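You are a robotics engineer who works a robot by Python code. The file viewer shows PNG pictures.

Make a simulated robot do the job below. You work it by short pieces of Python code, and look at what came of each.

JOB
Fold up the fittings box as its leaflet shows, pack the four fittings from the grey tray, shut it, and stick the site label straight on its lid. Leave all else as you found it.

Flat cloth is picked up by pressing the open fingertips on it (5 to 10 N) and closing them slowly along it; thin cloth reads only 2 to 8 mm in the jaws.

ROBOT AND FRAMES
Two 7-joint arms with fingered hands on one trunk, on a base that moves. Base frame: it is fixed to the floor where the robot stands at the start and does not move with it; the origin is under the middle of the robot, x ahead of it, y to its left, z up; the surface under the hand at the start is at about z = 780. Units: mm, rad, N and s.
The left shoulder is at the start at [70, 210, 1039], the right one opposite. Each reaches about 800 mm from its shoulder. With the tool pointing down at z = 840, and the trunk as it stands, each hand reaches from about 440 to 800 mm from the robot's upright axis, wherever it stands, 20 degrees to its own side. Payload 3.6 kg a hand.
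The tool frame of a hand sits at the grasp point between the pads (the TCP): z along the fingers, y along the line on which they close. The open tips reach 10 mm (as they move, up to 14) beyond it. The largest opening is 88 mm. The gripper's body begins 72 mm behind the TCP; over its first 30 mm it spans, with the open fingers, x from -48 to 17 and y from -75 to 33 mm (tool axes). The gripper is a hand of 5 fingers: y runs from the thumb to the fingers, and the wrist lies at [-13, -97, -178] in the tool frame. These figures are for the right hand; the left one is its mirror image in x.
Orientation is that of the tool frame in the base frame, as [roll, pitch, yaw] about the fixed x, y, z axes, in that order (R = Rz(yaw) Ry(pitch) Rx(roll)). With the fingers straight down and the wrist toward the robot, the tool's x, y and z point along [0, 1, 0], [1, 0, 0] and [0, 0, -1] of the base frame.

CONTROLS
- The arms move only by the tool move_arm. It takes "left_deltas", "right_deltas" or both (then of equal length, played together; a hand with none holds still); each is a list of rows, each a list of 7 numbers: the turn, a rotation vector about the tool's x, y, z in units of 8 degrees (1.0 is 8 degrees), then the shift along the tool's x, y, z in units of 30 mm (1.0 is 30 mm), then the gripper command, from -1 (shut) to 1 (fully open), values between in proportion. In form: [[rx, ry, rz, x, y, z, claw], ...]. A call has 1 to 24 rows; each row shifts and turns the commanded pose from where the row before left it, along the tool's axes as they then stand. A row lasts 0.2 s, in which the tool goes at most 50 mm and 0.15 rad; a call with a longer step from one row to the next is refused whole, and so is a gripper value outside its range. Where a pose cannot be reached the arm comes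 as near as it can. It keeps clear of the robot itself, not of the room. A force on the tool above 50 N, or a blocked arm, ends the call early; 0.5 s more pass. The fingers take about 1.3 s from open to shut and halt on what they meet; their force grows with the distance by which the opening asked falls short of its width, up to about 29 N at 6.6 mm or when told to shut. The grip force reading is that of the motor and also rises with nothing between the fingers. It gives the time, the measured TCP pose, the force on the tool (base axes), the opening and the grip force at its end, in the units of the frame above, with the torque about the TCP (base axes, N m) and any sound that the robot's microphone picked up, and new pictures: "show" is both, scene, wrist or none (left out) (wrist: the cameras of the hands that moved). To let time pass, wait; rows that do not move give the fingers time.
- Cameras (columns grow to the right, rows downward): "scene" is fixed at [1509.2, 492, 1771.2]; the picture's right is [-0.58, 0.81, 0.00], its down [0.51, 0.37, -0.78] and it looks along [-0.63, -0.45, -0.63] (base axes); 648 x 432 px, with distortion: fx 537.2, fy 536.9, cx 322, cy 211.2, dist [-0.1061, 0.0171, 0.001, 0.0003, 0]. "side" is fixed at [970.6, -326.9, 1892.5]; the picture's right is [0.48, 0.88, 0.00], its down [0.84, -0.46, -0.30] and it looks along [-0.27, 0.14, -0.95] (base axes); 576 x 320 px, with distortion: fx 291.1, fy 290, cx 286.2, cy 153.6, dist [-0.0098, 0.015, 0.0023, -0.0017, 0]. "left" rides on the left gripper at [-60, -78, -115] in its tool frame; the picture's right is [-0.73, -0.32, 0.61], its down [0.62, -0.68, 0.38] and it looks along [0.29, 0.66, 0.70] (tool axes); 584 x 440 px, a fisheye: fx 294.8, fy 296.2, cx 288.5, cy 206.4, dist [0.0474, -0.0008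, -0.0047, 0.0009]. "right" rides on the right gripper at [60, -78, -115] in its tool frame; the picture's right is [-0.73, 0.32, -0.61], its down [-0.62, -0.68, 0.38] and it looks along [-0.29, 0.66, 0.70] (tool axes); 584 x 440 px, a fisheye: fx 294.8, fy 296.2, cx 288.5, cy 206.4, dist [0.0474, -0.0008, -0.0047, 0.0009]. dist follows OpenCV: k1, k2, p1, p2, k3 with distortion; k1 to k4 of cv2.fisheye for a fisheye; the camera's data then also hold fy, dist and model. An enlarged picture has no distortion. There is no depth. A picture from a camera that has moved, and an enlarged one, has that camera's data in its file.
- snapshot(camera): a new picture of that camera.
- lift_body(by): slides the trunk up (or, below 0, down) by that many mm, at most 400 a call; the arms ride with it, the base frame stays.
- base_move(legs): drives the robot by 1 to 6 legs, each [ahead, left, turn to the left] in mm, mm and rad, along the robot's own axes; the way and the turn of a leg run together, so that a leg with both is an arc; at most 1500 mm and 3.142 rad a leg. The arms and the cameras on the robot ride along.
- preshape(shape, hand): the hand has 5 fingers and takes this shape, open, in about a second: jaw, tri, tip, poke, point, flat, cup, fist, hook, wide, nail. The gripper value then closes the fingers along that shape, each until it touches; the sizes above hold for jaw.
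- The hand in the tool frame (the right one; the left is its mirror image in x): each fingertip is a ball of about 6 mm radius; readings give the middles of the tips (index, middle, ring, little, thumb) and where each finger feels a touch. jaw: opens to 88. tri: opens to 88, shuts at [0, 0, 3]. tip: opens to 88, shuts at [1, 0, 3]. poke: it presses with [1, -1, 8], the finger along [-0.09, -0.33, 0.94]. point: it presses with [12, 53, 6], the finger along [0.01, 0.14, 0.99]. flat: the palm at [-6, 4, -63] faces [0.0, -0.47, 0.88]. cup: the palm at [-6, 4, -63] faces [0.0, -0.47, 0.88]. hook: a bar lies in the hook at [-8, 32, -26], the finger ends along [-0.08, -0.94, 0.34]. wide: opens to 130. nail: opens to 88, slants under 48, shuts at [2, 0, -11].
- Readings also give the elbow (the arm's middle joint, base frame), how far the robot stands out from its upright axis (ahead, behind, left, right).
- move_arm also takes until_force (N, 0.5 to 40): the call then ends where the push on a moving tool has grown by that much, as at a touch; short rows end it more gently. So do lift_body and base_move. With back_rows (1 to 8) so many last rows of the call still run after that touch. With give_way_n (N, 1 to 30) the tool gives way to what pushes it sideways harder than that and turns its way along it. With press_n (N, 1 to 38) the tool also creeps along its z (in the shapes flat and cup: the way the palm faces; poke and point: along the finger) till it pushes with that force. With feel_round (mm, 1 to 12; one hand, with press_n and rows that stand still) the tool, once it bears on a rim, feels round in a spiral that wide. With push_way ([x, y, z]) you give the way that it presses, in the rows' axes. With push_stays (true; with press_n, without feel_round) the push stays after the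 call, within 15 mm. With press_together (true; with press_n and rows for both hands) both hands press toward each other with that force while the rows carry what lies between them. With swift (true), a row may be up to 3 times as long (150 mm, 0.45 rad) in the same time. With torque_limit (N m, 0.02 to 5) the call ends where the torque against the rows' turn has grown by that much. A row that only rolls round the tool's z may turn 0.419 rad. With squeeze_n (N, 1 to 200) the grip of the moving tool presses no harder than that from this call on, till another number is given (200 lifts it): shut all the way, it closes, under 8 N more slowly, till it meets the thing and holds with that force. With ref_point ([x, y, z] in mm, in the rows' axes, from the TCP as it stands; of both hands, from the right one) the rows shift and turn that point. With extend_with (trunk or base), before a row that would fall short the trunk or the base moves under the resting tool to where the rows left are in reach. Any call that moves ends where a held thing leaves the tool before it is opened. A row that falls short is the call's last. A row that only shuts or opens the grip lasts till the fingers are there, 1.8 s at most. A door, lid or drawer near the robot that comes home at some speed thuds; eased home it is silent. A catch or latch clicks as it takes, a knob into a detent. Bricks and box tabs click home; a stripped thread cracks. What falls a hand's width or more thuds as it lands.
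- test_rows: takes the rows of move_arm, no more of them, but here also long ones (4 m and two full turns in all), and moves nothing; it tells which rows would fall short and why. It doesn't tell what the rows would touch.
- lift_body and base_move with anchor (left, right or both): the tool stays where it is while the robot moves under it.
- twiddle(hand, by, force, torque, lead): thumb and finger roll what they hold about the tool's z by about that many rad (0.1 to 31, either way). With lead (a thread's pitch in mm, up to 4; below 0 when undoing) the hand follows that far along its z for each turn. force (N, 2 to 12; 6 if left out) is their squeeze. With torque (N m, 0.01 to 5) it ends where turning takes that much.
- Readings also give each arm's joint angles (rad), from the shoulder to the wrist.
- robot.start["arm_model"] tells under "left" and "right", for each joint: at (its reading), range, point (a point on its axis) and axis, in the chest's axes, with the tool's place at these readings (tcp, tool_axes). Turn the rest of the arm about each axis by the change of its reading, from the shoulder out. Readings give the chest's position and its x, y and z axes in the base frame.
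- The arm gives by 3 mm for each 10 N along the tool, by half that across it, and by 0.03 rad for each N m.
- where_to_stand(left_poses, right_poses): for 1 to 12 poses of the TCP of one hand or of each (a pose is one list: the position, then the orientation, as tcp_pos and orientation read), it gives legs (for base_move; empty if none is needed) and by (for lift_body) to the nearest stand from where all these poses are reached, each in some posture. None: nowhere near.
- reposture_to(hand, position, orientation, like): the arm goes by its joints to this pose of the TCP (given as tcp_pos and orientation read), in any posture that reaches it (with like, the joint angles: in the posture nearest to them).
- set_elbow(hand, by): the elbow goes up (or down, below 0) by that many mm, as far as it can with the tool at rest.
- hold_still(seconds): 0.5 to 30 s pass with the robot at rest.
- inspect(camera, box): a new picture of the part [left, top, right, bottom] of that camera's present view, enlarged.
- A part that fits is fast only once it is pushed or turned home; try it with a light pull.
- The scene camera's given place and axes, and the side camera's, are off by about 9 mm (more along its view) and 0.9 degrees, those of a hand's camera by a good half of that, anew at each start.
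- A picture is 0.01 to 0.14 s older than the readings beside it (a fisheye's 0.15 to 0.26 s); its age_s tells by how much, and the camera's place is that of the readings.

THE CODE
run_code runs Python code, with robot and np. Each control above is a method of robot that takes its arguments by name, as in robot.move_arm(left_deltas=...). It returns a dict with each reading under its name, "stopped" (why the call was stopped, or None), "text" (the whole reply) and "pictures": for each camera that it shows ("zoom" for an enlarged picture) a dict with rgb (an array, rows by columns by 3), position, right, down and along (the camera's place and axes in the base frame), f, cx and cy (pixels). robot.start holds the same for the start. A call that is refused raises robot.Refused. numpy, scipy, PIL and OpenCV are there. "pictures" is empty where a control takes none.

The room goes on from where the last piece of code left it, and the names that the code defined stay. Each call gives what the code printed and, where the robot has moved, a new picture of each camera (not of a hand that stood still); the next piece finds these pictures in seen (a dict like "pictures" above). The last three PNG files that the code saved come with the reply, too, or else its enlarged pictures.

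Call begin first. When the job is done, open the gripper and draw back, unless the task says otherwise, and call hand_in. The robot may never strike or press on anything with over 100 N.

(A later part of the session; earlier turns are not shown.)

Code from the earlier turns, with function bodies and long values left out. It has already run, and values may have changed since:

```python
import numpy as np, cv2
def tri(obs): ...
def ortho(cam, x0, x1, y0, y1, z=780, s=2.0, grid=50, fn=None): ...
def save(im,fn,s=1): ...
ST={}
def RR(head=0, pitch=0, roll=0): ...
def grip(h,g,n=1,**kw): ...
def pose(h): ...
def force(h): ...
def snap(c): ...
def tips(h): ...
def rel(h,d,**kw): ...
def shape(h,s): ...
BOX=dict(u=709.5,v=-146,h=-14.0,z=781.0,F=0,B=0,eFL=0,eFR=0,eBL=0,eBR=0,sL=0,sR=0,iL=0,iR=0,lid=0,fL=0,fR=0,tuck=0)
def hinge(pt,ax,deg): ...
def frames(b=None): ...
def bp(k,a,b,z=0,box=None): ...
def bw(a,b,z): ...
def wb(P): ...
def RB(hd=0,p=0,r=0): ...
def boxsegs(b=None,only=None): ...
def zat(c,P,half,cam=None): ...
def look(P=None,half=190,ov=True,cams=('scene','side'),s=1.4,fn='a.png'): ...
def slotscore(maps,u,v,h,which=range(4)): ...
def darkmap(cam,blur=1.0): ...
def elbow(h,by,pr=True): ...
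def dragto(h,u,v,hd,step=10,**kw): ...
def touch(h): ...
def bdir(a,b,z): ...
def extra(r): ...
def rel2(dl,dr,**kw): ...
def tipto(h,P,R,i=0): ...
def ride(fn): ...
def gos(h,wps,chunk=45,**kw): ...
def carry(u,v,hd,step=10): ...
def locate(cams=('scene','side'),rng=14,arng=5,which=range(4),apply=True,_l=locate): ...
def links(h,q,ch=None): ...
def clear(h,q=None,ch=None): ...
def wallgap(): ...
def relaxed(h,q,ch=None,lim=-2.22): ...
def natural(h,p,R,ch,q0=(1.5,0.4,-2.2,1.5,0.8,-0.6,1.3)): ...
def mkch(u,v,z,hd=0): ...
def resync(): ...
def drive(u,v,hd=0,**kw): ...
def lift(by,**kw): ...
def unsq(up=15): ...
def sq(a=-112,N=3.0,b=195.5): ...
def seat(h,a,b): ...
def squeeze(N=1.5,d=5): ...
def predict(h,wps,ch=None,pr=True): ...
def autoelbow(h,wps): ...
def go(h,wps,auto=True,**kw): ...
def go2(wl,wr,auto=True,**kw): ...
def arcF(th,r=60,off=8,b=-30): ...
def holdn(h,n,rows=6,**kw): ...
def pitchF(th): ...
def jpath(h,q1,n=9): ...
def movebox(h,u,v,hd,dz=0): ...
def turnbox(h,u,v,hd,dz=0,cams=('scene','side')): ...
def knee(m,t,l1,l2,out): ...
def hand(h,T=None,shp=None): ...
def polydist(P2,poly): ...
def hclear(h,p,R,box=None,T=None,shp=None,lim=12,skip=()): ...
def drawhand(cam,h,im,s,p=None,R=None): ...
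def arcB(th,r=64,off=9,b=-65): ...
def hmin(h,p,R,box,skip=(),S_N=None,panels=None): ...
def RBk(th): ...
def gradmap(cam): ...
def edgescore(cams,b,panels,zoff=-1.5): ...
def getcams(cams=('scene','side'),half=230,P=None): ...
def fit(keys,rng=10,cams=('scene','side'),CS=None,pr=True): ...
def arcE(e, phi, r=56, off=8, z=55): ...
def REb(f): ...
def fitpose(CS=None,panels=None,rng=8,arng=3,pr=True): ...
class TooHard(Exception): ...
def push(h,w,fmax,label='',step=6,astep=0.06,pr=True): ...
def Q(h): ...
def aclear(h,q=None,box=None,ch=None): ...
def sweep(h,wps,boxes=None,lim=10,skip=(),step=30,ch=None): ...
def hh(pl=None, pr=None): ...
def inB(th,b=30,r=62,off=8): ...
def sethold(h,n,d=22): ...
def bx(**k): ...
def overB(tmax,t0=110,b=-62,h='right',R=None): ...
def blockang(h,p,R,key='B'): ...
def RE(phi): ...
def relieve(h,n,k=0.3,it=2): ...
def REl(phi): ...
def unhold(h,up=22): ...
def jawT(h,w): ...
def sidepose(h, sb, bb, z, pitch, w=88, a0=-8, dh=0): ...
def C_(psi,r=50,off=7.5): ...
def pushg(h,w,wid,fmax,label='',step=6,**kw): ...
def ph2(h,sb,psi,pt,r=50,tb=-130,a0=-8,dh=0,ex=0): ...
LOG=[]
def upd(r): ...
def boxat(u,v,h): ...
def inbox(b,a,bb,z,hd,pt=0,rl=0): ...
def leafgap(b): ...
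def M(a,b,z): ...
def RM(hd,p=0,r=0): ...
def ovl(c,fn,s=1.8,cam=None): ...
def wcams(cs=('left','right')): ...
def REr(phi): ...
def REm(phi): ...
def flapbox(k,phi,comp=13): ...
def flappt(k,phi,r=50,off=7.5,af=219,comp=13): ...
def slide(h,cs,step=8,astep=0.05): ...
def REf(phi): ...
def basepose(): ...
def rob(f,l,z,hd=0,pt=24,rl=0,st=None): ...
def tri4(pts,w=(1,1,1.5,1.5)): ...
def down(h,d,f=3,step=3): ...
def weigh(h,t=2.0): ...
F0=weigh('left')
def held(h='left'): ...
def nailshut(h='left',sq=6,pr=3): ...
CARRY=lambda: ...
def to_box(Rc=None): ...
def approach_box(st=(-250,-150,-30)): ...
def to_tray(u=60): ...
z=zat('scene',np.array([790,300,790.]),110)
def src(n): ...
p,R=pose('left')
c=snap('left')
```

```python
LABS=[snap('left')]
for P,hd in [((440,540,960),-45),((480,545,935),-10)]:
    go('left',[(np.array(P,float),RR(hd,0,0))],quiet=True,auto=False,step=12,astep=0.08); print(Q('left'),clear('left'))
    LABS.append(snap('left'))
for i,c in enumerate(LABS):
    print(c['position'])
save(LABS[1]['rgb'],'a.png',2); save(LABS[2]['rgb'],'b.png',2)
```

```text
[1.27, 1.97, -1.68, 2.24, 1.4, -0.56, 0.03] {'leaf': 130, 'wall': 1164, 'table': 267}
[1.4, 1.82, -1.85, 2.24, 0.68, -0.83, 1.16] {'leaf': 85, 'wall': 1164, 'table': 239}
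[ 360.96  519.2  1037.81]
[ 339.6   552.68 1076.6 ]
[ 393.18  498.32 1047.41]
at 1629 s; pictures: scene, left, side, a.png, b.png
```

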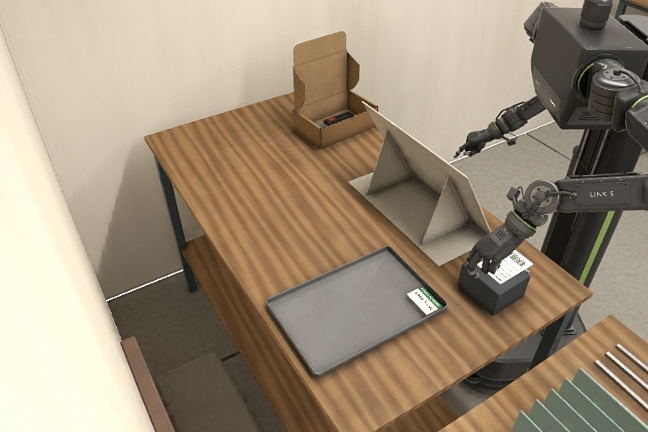

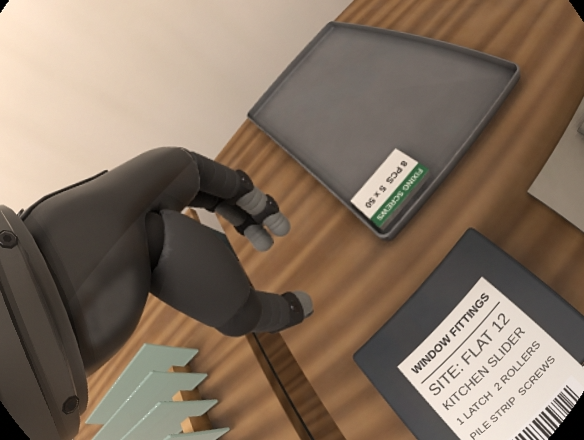

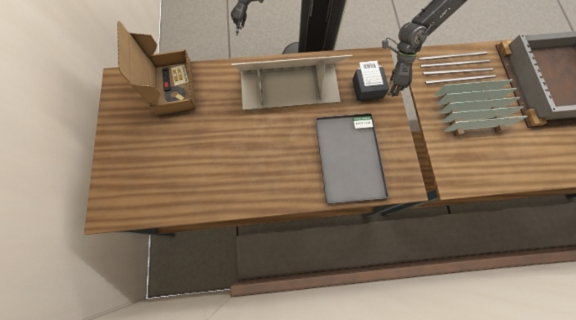

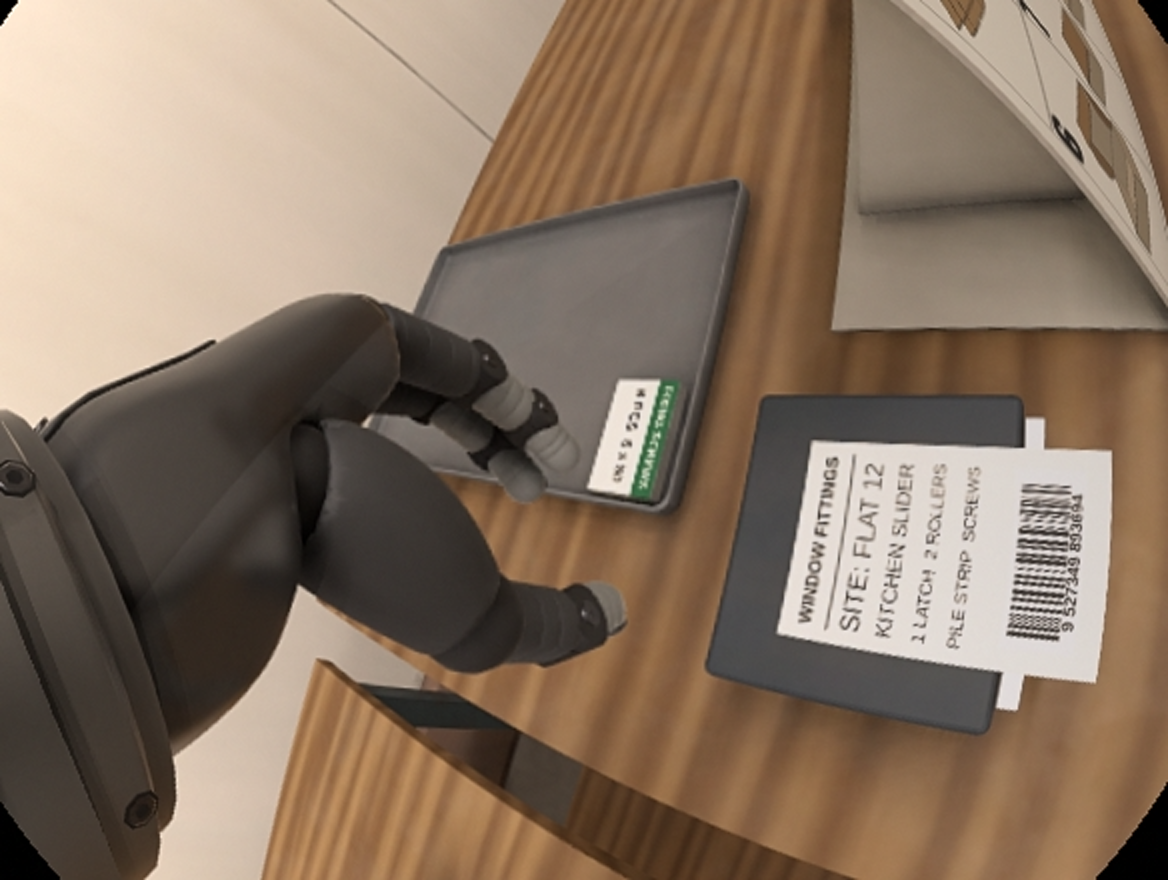

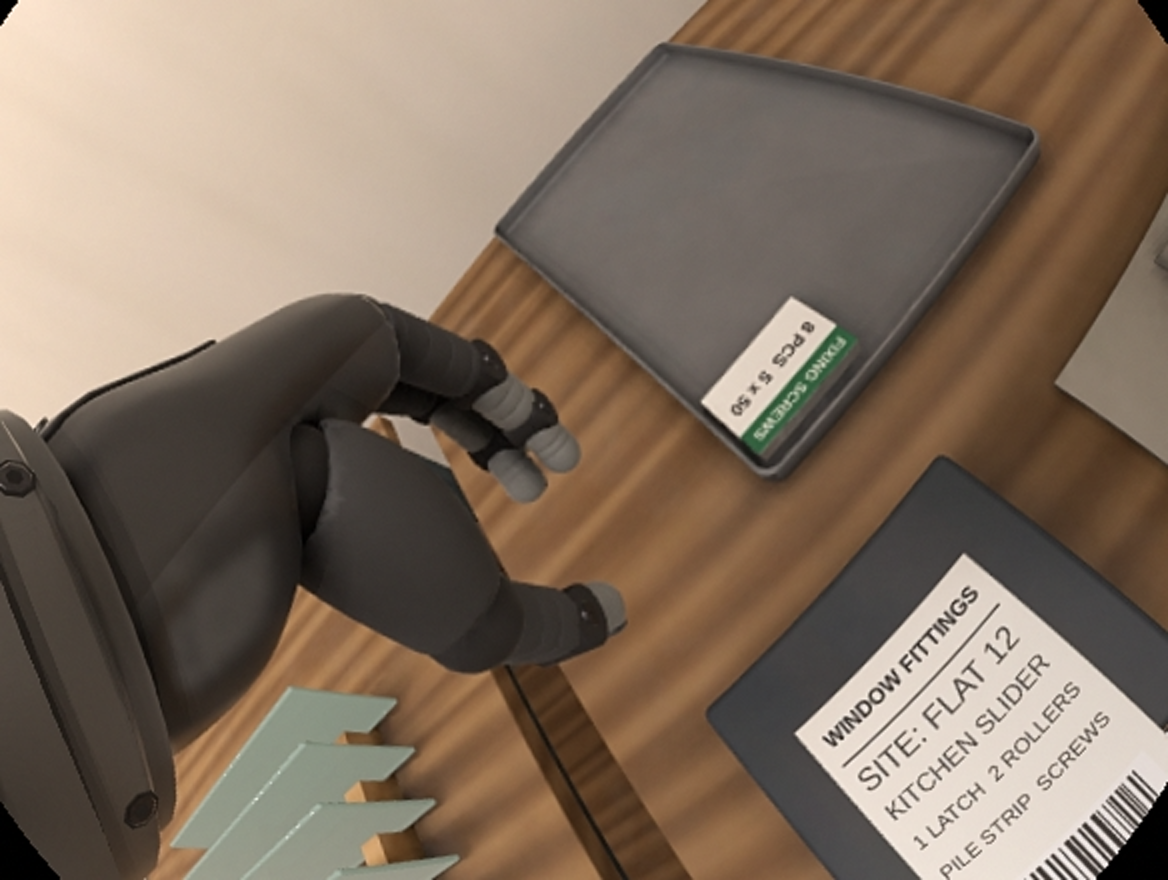

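```python
def T3(*obs): 
    return tri([(c,(x/2,y/2)) for c,(x,y) in obs])
L0,L1,L2=LABS
print('label far-right',T3((L0,(847,475)),(L1,(812,441)),(L2,(965,554))))
print('label far-left',T3((L0,(765,706)),(L1,(778,633)),(L2,(795,735))))
print('label near-left',T3((L0,(1128,841)),(L1,(1096,682))))
print('disp far-right',T3((L0,(795,407)),(L1,(761,396)),(L2,(943,456))))
print('disp far-left',T3((L0,(675,729)),(L1,(705,670)),(L2,(706,716))))
print('screw far-right',T3((L0,(636,352)),(L1,(617,379)),(L2,(791,297))))
print('screw far-left',T3((L0,(586,472)),(L1,(587,489)),(L2,(701,403))))
print('screw near-right',T3((L0,(703,363)),(L1,(680,380)),(L2,(857,339))))
print('screw near-left',T3((L0,(649,495)),(L1,(648,500)),(L2,(758,456))))
```

```text
label far-right (array([421.07, 475.81, 850.15]), [0.8, 1.2, 1.3])
label far-left (array([417.46, 553.9 , 851.44]), [0.9, 0.6, 0.4])
label near-left (array([296.88, 551.1 , 835.54]), [0.0, 0.0])
disp far-right (array([447.41, 457.01, 851.52]), [0.6, 1.0, 1.4])
disp far-left (array([442.25, 574.9 , 852.58]), [0.8, 0.6, 0.6])
screw far-right (array([565.32, 430.81, 810.96]), [1.7, 1.3, 2.9])
screw far-left (array([568.29, 500.23, 805.61]), [1.6, 0.2, 1.8])
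screw near-right (array([526.42, 427.53, 802.64]), [0.8, 2.5, 3.2])
screw near-left (array([526.64, 500.01, 801.79]), [1.5, 1.0, 1.4])
at 1629 s; pictures: none, as the robot has not moved
```

```python
grip('left',64/44-1,n=2)
go('left',[(np.array([560,470,880.]),RR(-3,0,0)),(np.array([558,462,835.]),RR(0,0,0))],quiet=True,auto=False,step=10,astep=0.08); print(Q('left'),clear('left'))
print(np.round(tips('left'),1))
c=snap('left'); save(c['rgb'],'a.png',2)
ortho(c,490,620,390,530,z=798,s=6,grid=10,fn='b.png')
```

```text
[1.3, 1.25, -1.95, 1.82, 0.49, -0.88, 1.68] {'leaf': 47, 'wall': 1112, 'table': 139}
[[594.6 454.5 830.2]
 [594.1 468.4 831.5]
 [550.3 482.3 881.7]
 [549.5 491.1 885.3]
 [517.6 461.3 831. ]]
at 1635 s; pictures: scene, left, side, a.png, b.png
```

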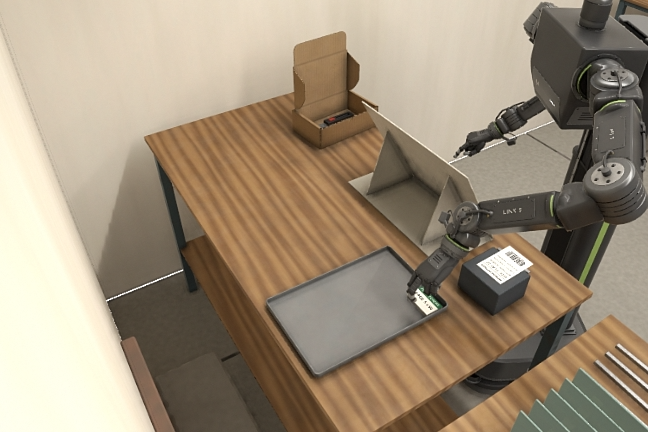

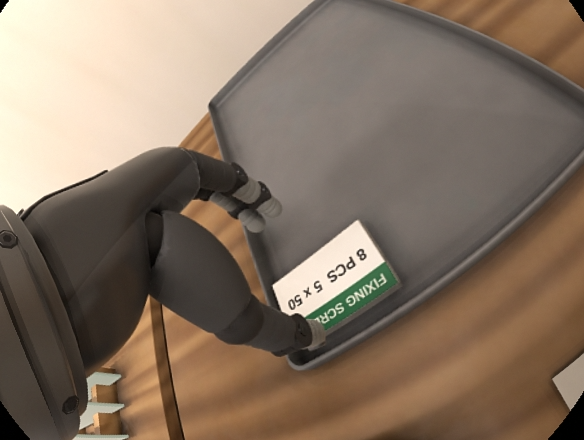

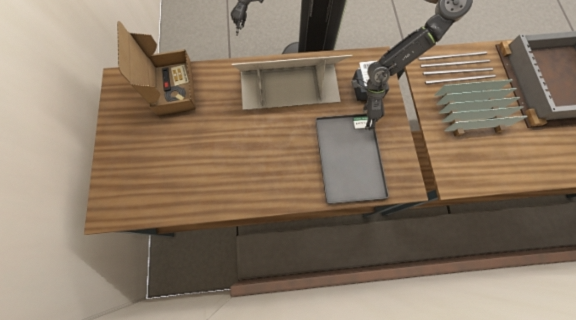

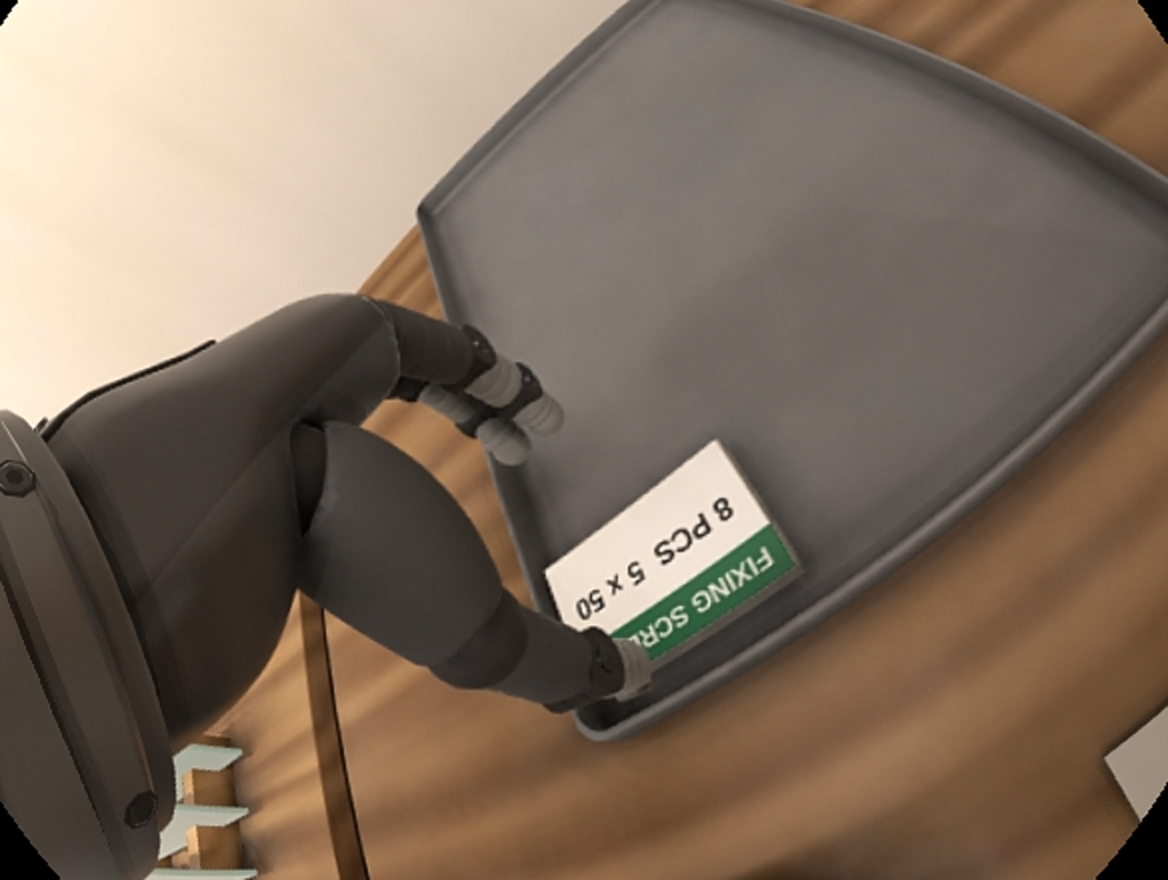

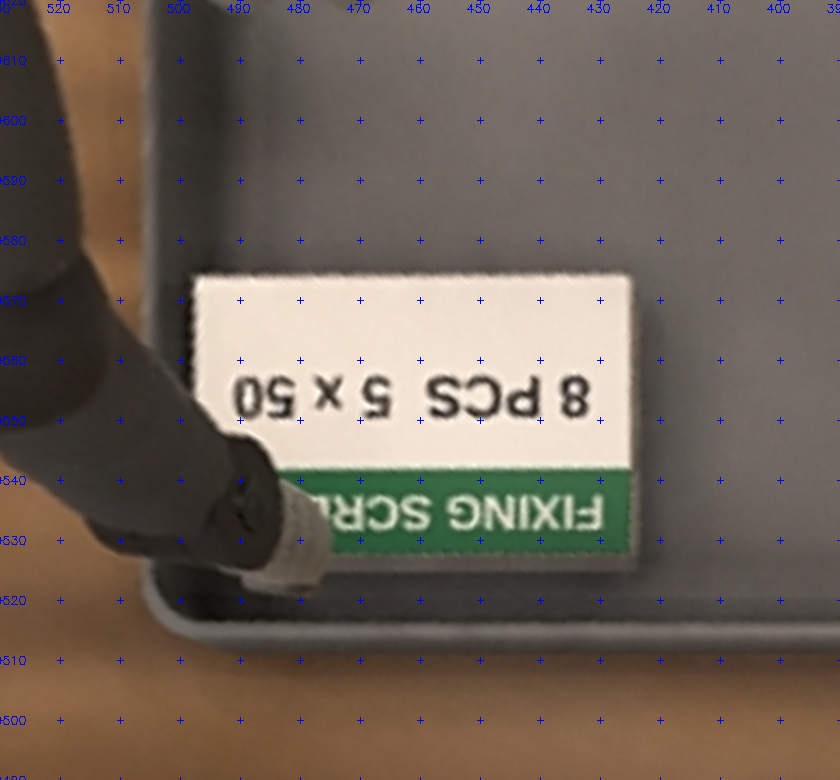

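```python
go('left',[(np.array([563,461,816.]),RR(0,0,0))],quiet=True,auto=False,step=5)
print(np.round(tips('left'),1)[[0,1,4]])
e=522.8-tips('left')[4][0]; print(e)
if abs(e)>0.6: rel('left',(e,0,0),quiet=True,auto=False,step=2)
down('left',18,f=2,step=1.5); print(np.round(tips('left'),1)[[0,1,4]],ST['left_fingertips'][4])
c=snap('left')
ortho(c,490,620,390,530,z=798,s=6,grid=10,fn='b.png')
```

```text
[[599.5 455.5 812.7]
 [599.  469.4 814. ]
 [522.5 462.4 813.5]]
0.3041054350461536
down None tcp [562.6 463.  798.6] F [-0.5 -0.1  0.4] tipz [794.4 795.7 846.  849.7 795.4] [None, None, None, None, [-0.8, -38.1, 3.0]]
[[600.5 456.1 794.4]
 [600.  470.  795.7]
 [523.5 462.8 795.4]] [0.0, -39.1, 3.4]
at 1639 s; pictures: scene, left, side, b.png
```

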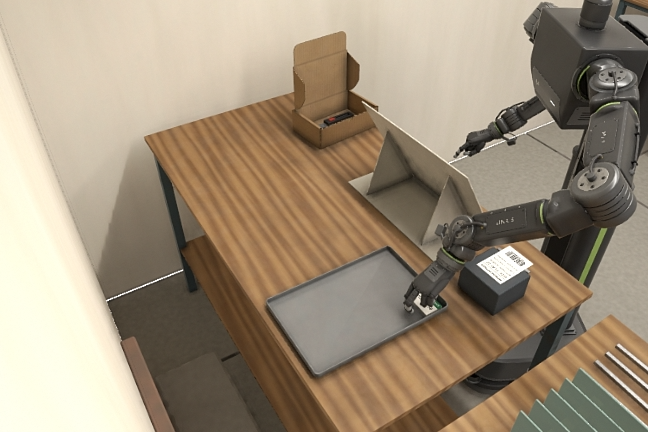

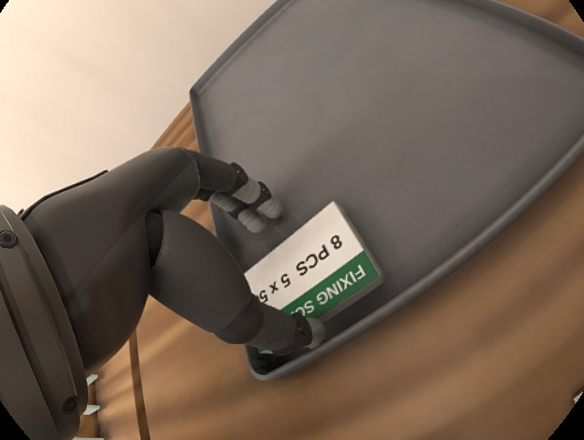

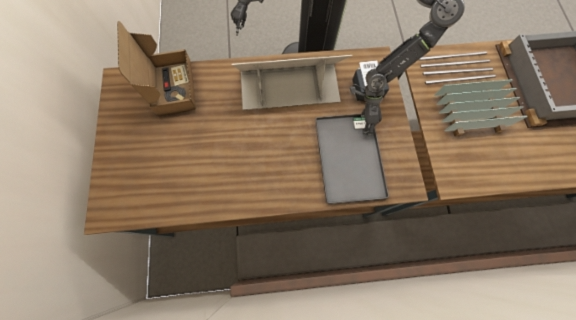

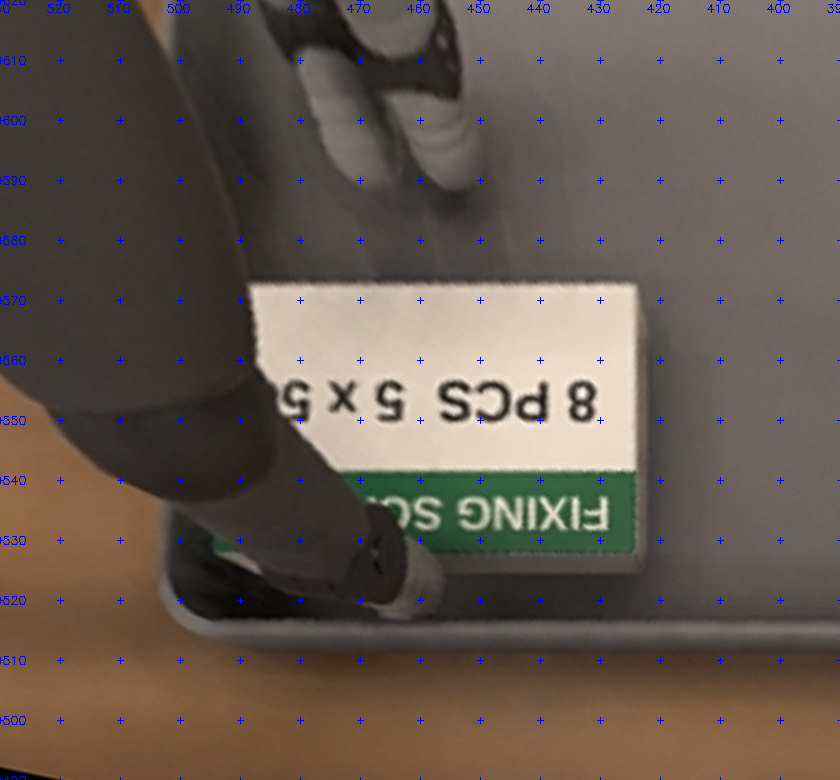

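```python
go('left',[(np.array([572,460,797.]),RR(0,0,0)),(np.array([595,460,796.]),RR(0,0,0))],quiet=True,auto=False,step=3); print(force('left'),ST.get('left_touch'),np.round(tips('left'),1)[[0,1,4]])
c=snap('left')
ortho(c,500,650,390,530,z=798,s=5,grid=10,fn='b.png')
```

```text
[-0.11 -0.49 -0.1 ] None [[632.2 451.4 792.7]
 [631.8 465.3 793.9]
 [555.2 459.1 793. ]]
at 1642 s; pictures: scene, left, side, b.png
```

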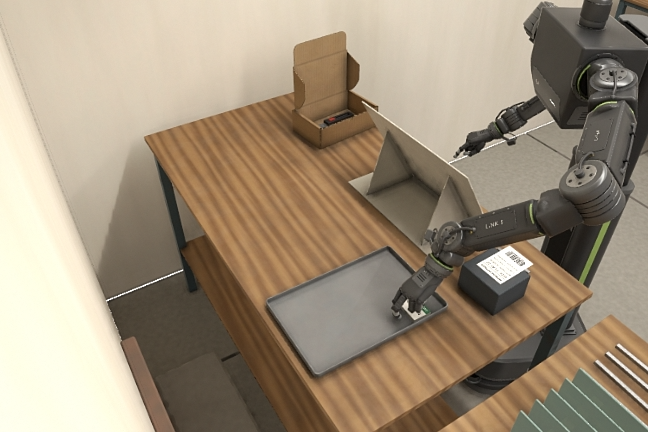

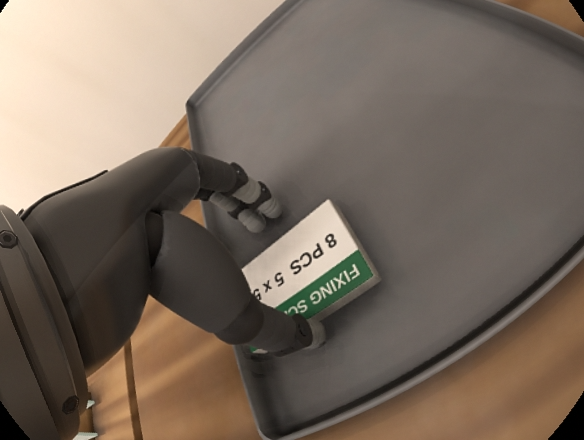

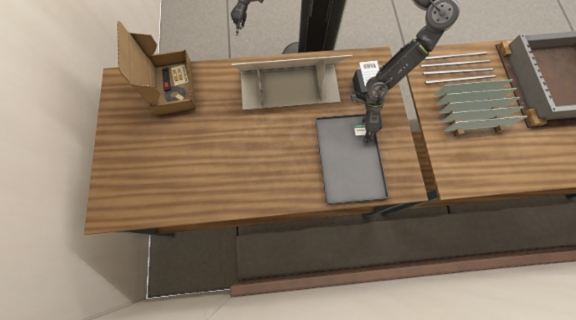

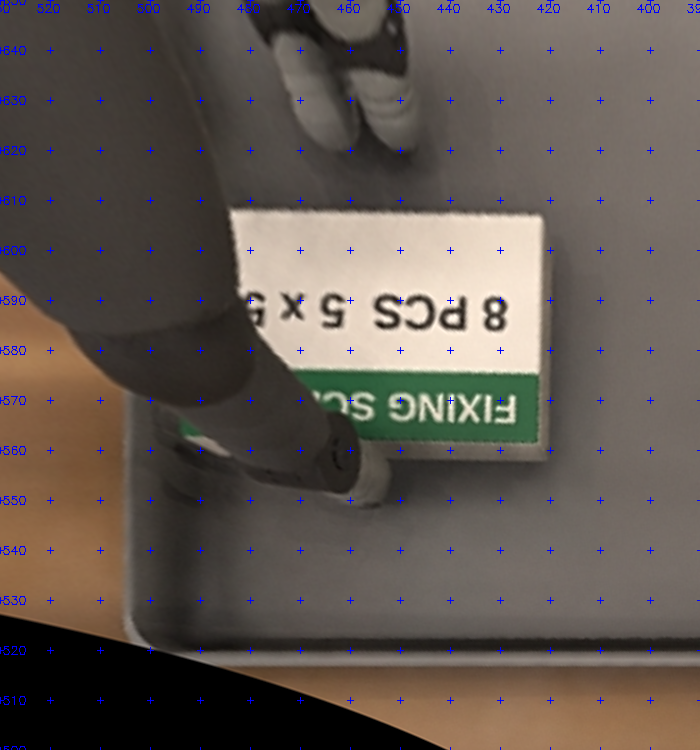

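```python
go('left',[(np.array([585.5,458.5,796.]),RR(-1,0,0))],quiet=True,auto=False,step=3)
down('left',5,f=2,step=1)
upd(robot.hold_still(seconds=0.5))
c=snap('left')
ortho(c,500,650,390,530,z=798,s=5,grid=10,fn='a.png')
p,R=pose('left')
go('left',[(p+np.array([0,0,0.8]),R)],quiet=True,auto=False,step=2)
grip('left',-1,n=4,squeeze_n=14)
print(ST['left_grip_width'],ST['left_gripper_force'],ST.get('left_touch'),ST['left_fingertips'],force('left'),pose('left')[0])
p,R=pose('left')
go('left',[(p+np.array([0,-4,8]),RR(-1,0,0)),(p+np.array([5,-20,12]),RR(-1,0,0))],quiet=True,auto=False,step=3); held()
w=weigh('left',3); held(); print(w,F0)
c2=snap('left'); save(c2['rgb'],'b.png',2)
```

```text
down stopped in row 5 (left hand): the force on the tool changed by as much as was asked; the commanded pose now lies on the row's line, as far along as the tool got tcp [585.7 457.3 794.2] F [ 0.4 -0.1  1.5] tipz [790.5 790.4 841.6 845.2 790.4] [None, [9.2, 39.5, 9.6], None, None, None]
41.1 14.3 [[-7.1, 22.6, 3.0], [6.9, 23.2, 3.0], None, None, [0.1, -24.5, 2.6]] [[-7.0, 27.3, 2.4], [6.6, 26.3, 3.8], [20.8, -5.9, -51.6], [30.4, -6.2, -55.8], [-0.3, -29.4, 1.4]] [ 0.31  0.03 -0.3 ] [586.12 459.59 794.6 ]
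held 40.8 14.4 [[-7.8, 23.4, 3.8], [6.7, 23.0, 3.2], None, None, [-0.2, -25.5, 3.1]] None
held 40.8 13.9 [[-8.1, 22.5, 3.5], [7.0, 23.4, 3.4], None, None, [-0.8, -24.2, 2.4]] None
[-0.18 -0.07 -0.62] [ 0.07 -0.16 -0.15]
at 1653 s; pictures: scene, left, side, a.png, b.png
```

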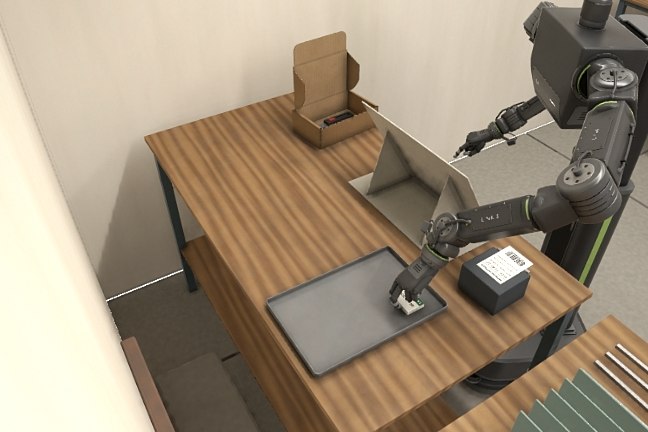

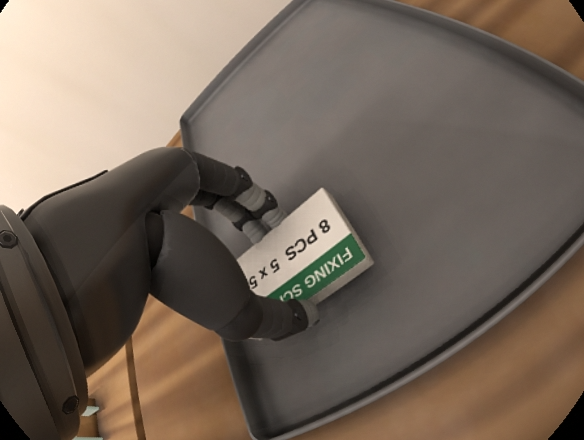

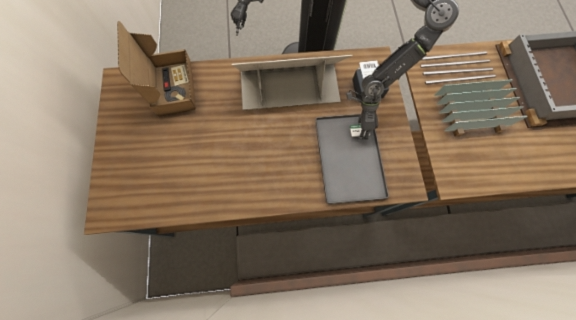

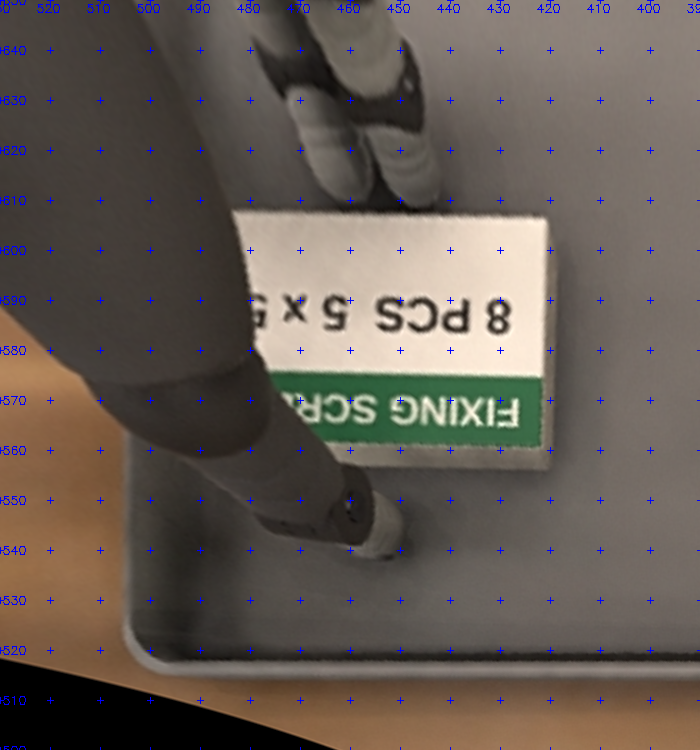

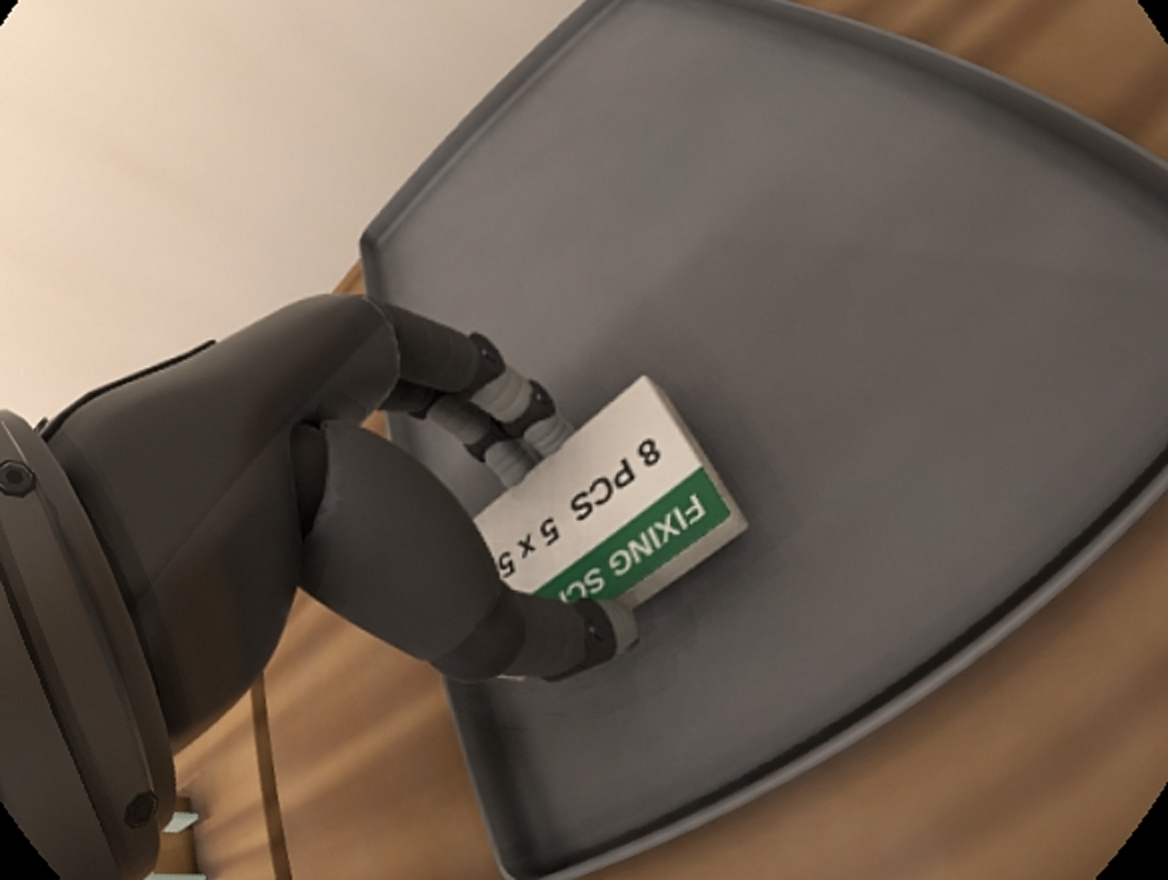

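```python
to_box(RR(-40,0,0))
approach_box()
print(BOX)
go('left',[(bw(-12,45,150),RB(0,0,0))],quiet=True,auto=False,step=12,astep=0.06); held(); print(Q('left'),clear('left'))
c=snap('left'); save(c['rgb'],'a.png',2)
for a,b in ((-12,45),(-20,48),(-5,50)):
    print(a,b,hclear('left',bw(a,b,20),RB(0,0,0),lim=20))
```

```text
held 40.8 13.9 [[-7.8, 22.7, 3.9], [6.7, 23.3, 4.2], None, None, [-1.2, -24.9, 2.4]] None
held 40.3 13.9 [[-7.9, 22.5, 4.6], [6.3, 23.1, 3.8], None, None, [0.4, -25.0, 2.1]] None
[1.64, 1.89, -2.05, 2.16, 1.17, -0.61, 0.23] {'leaf': 125, 'wall': 1164, 'table': 232}
base T [-400.79  348.38] hd -29.4 None {'leaf': 214, 'wall': 1165, 'table': 252} {'leaf': 653, 'wall': 673, 'table': 633} 698
held 40.1 14.1 [[-8.2, 23.0, 4.1], [7.4, 23.2, 3.0], None, None, [0.4, -25.3, 1.6]] None
base T [-403.38 -146.77] hd -29.7 None {'leaf': 170, 'wall': 672, 'table': 252} {'leaf': 796, 'wall': 179, 'table': 634} 205
held 40.0 13.7 [[-7.6, 23.4, 4.0], [7.9, 23.0, 3.2], None, None, [-0.3, -25.3, 2.2]] None
held 40.1 13.9 [[-7.9, 22.3, 3.1], [7.9, 23.2, 2.5], None, None, [0.2, -25.5, 3.2]] None
base T [-248.98 -152.97] hd -29.7 None {'leaf': 105, 'wall': 544, 'table': 232} {'leaf': 664, 'wall': 176, 'table': 477} 198
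held 41.1 13.9 [[-6.5, 23.2, 2.9], [7.0, 23.1, 2.7], None, None, [-0.7, -24.9, 4.6]] None
pose [ 309.84 -324.79  -83.05] [np.float64(69.5), np.float64(69.5), np.float64(66.7)]
{'u': np.float64(309.8405718613619), 'v': np.float64(-324.78967957313466), 'h': np.float64(-83.05269949555463), 'z': 782.5, 'F': 87.89802266499306, 'B': 87, 'eFL': 90, 'eFR': 90, 'eBL': 90, 'eBR': 90, 'sL': 90.38674986616824, 'sR': 89.78512275323668, 'iL': 180, 'iR': 180, 'lid': 5.10630990600536, 'fL': 86.10307703116379, 'fR': 93.06696192204993, 'tuck': 0}
held 40.3 13.8 [[-6.8, 22.9, 2.9], [7.0, 23.1, 3.2], None, None, [0.1, -25.0, 2.8]] None
[1.54, 0.72, -1.92, 1.38, 1.92, -0.6, -0.47] {'leaf': 112, 'wall': 398, 'table': 236}
-12 45 {'Td/bot': 10, 'Id/bot': 11, 'Md/bot': 12, 'Td/table': 12}
-20 48 {'Td/bot': 10, 'Id/bot': 11, 'Md/bot': 12, 'Td/table': 12, 'Tb/F': 13, 'Tp/F': 18, 'Td/F': 20}
-5 50 {'Td/bot': 10, 'Id/bot': 11, 'Md/bot': 12, 'Td/table': 12, 'Lp/iL': 18, 'Lm/iL': 19, 'Lp/rL': 20}
at 1675 s; pictures: scene, right, left, side, a.png
```

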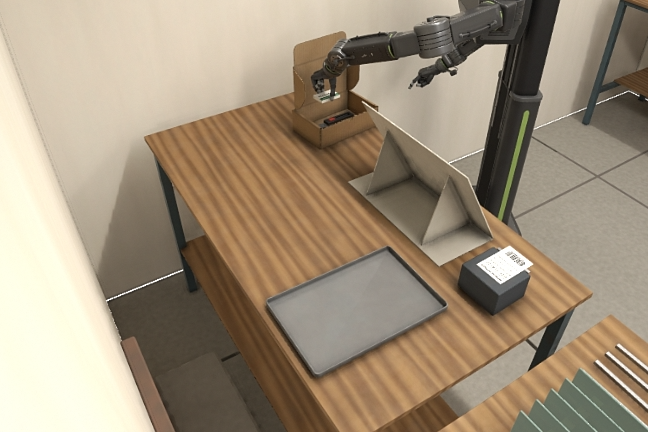

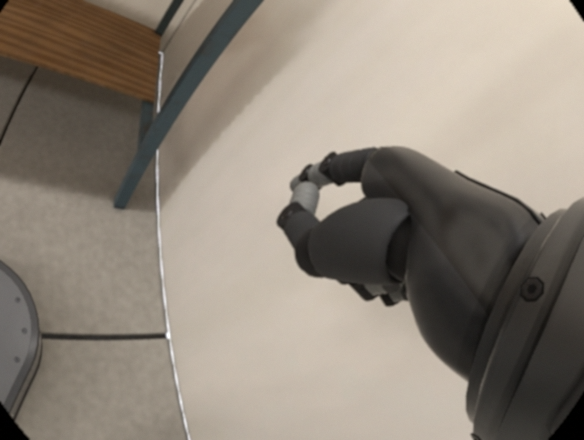

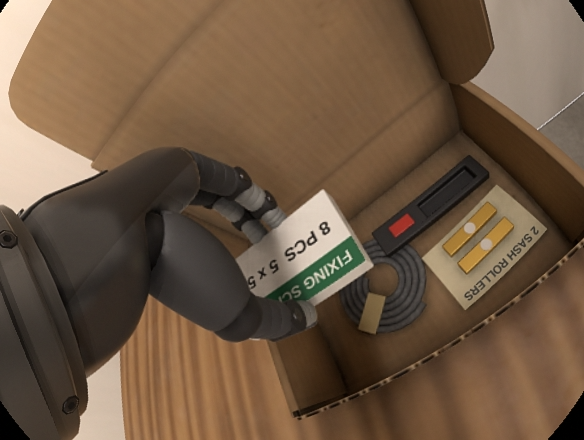

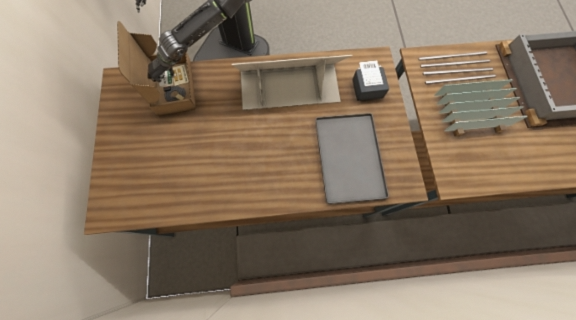

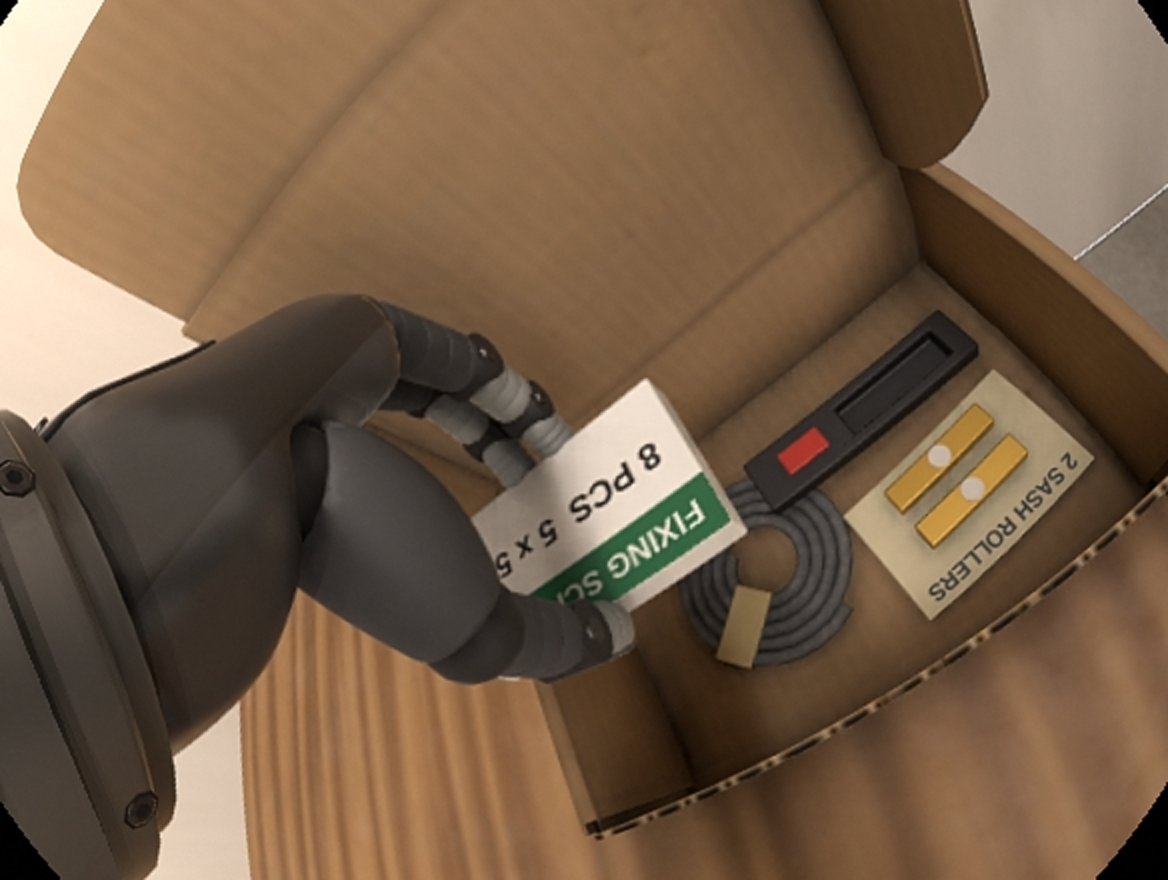

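```python
go('left',[(bw(-12,46,100),RB(0,0,0)),(bw(-12,46,40),RB(0,0,0))],quiet=True,auto=False,step=7,astep=0.05); held(); print(wb(pose('left')[0]),force('left'),clear('left'))
down('left',26,f=1.5,step=2); print(wb(pose('left')[0]))
c=snap('left'); save(c['rgb'],'a.png',2)
z=wb(pose('left')[0])[2]
assert z<27
grip('left',54/44-1,n=3); print(force('left'),ST['left_touch'] if 'left_touch' in ST else None, ST['left_grip_width'])
go('left',[(bw(-12,46,50),RB(0,0,0))],quiet=True,auto=False,step=4); print(force('left'))
go('left',[(bw(-20,20,150),RB(0,0,0))],quiet=True,auto=False,step=8)
c=snap('left'); save(c['rgb'],'b.png',2)
```

```text
STOPPED: stopped in row 10 (left hand): the held thing left the tool; the commanded pose is now the measured one
left [ 353.61 -308.32  881.2 ] hpr [-83.13   0.26  -0.06] F [-0.29  0.42 -0.2 ] w 13.4 gf 0.1 elb [ 216.   18. 1187.]
   err [-0.44 -1.01 58.7 ] ang 0.3
held 13.4 0.1 None stopped in row 10 (left hand): the held thing left the tool; the commanded pose is now the measured one
Traceback (most recent call last):
  File "code223", line 2, in <module>
    go('left',[(bw(-12,46,100),RB(0,0,0)),(bw(-12,46,40),RB(0,0,0))],quiet=True,auto=False,step=7,astep=0.05); held(); print(wb(pose('left')[0]),force('left'),clear('left'))
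                                                                                                               ~~~~^^
  File "code181", line 3, in held
    if ST[h+'_gripper_force']<3 or not ST.get(h+'_touch'): raise TooHard('lost')
                                                           ^^^^^^^^^^^^^^^^^^^^^
TooHard: lost
at 1677 s; pictures: scene, left, side
```

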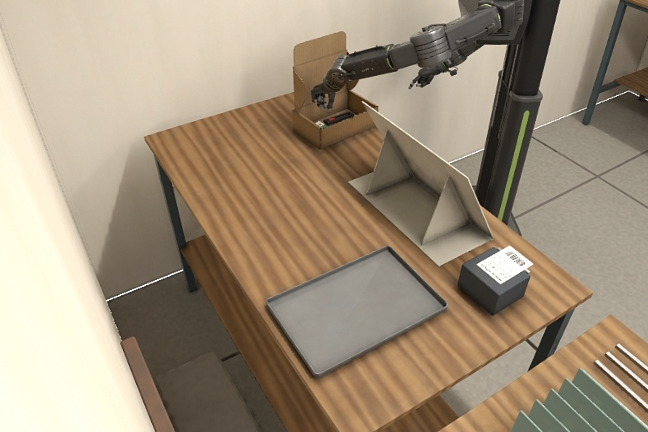

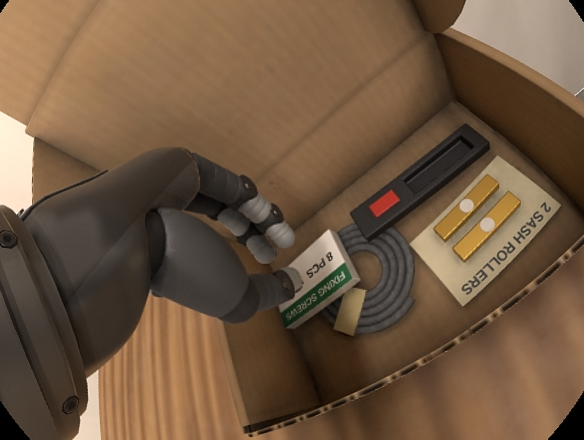

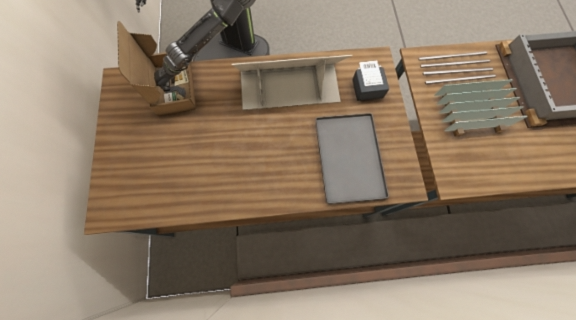

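```python
print(LOG[-4:])
grip('left',0.4,n=2)
go('left',[(bw(0,110,150),RB(0,0,0))],quiet=True,auto=False,step=10); print(Q('left'),clear('left'))
upd(robot.hold_still(seconds=0.5))
S1=snap('left'); save(S1['rgb'],'a.png',2)
go('left',[(bw(-20,20,140),RB(20,0,0))],quiet=True,auto=False,step=10); print(Q('left'),clear('left'))
upd(robot.hold_still(seconds=0.5))
S2=snap('left'); save(S2['rgb'],'b.png',2)
```

```text
[(1151.7, 'heard: click, click')]
[1.44, 0.59, -1.75, 0.96, 2.09, -0.78, -0.8] {'leaf': 96, 'wall': 396, 'table': 237}
[1.66, 0.74, -2.13, 1.64, 1.22, -0.48, 0.58] {'leaf': 137, 'wall': 405, 'table': 227}
at 1684 s; pictures: scene, left, side, a.png, b.png
```

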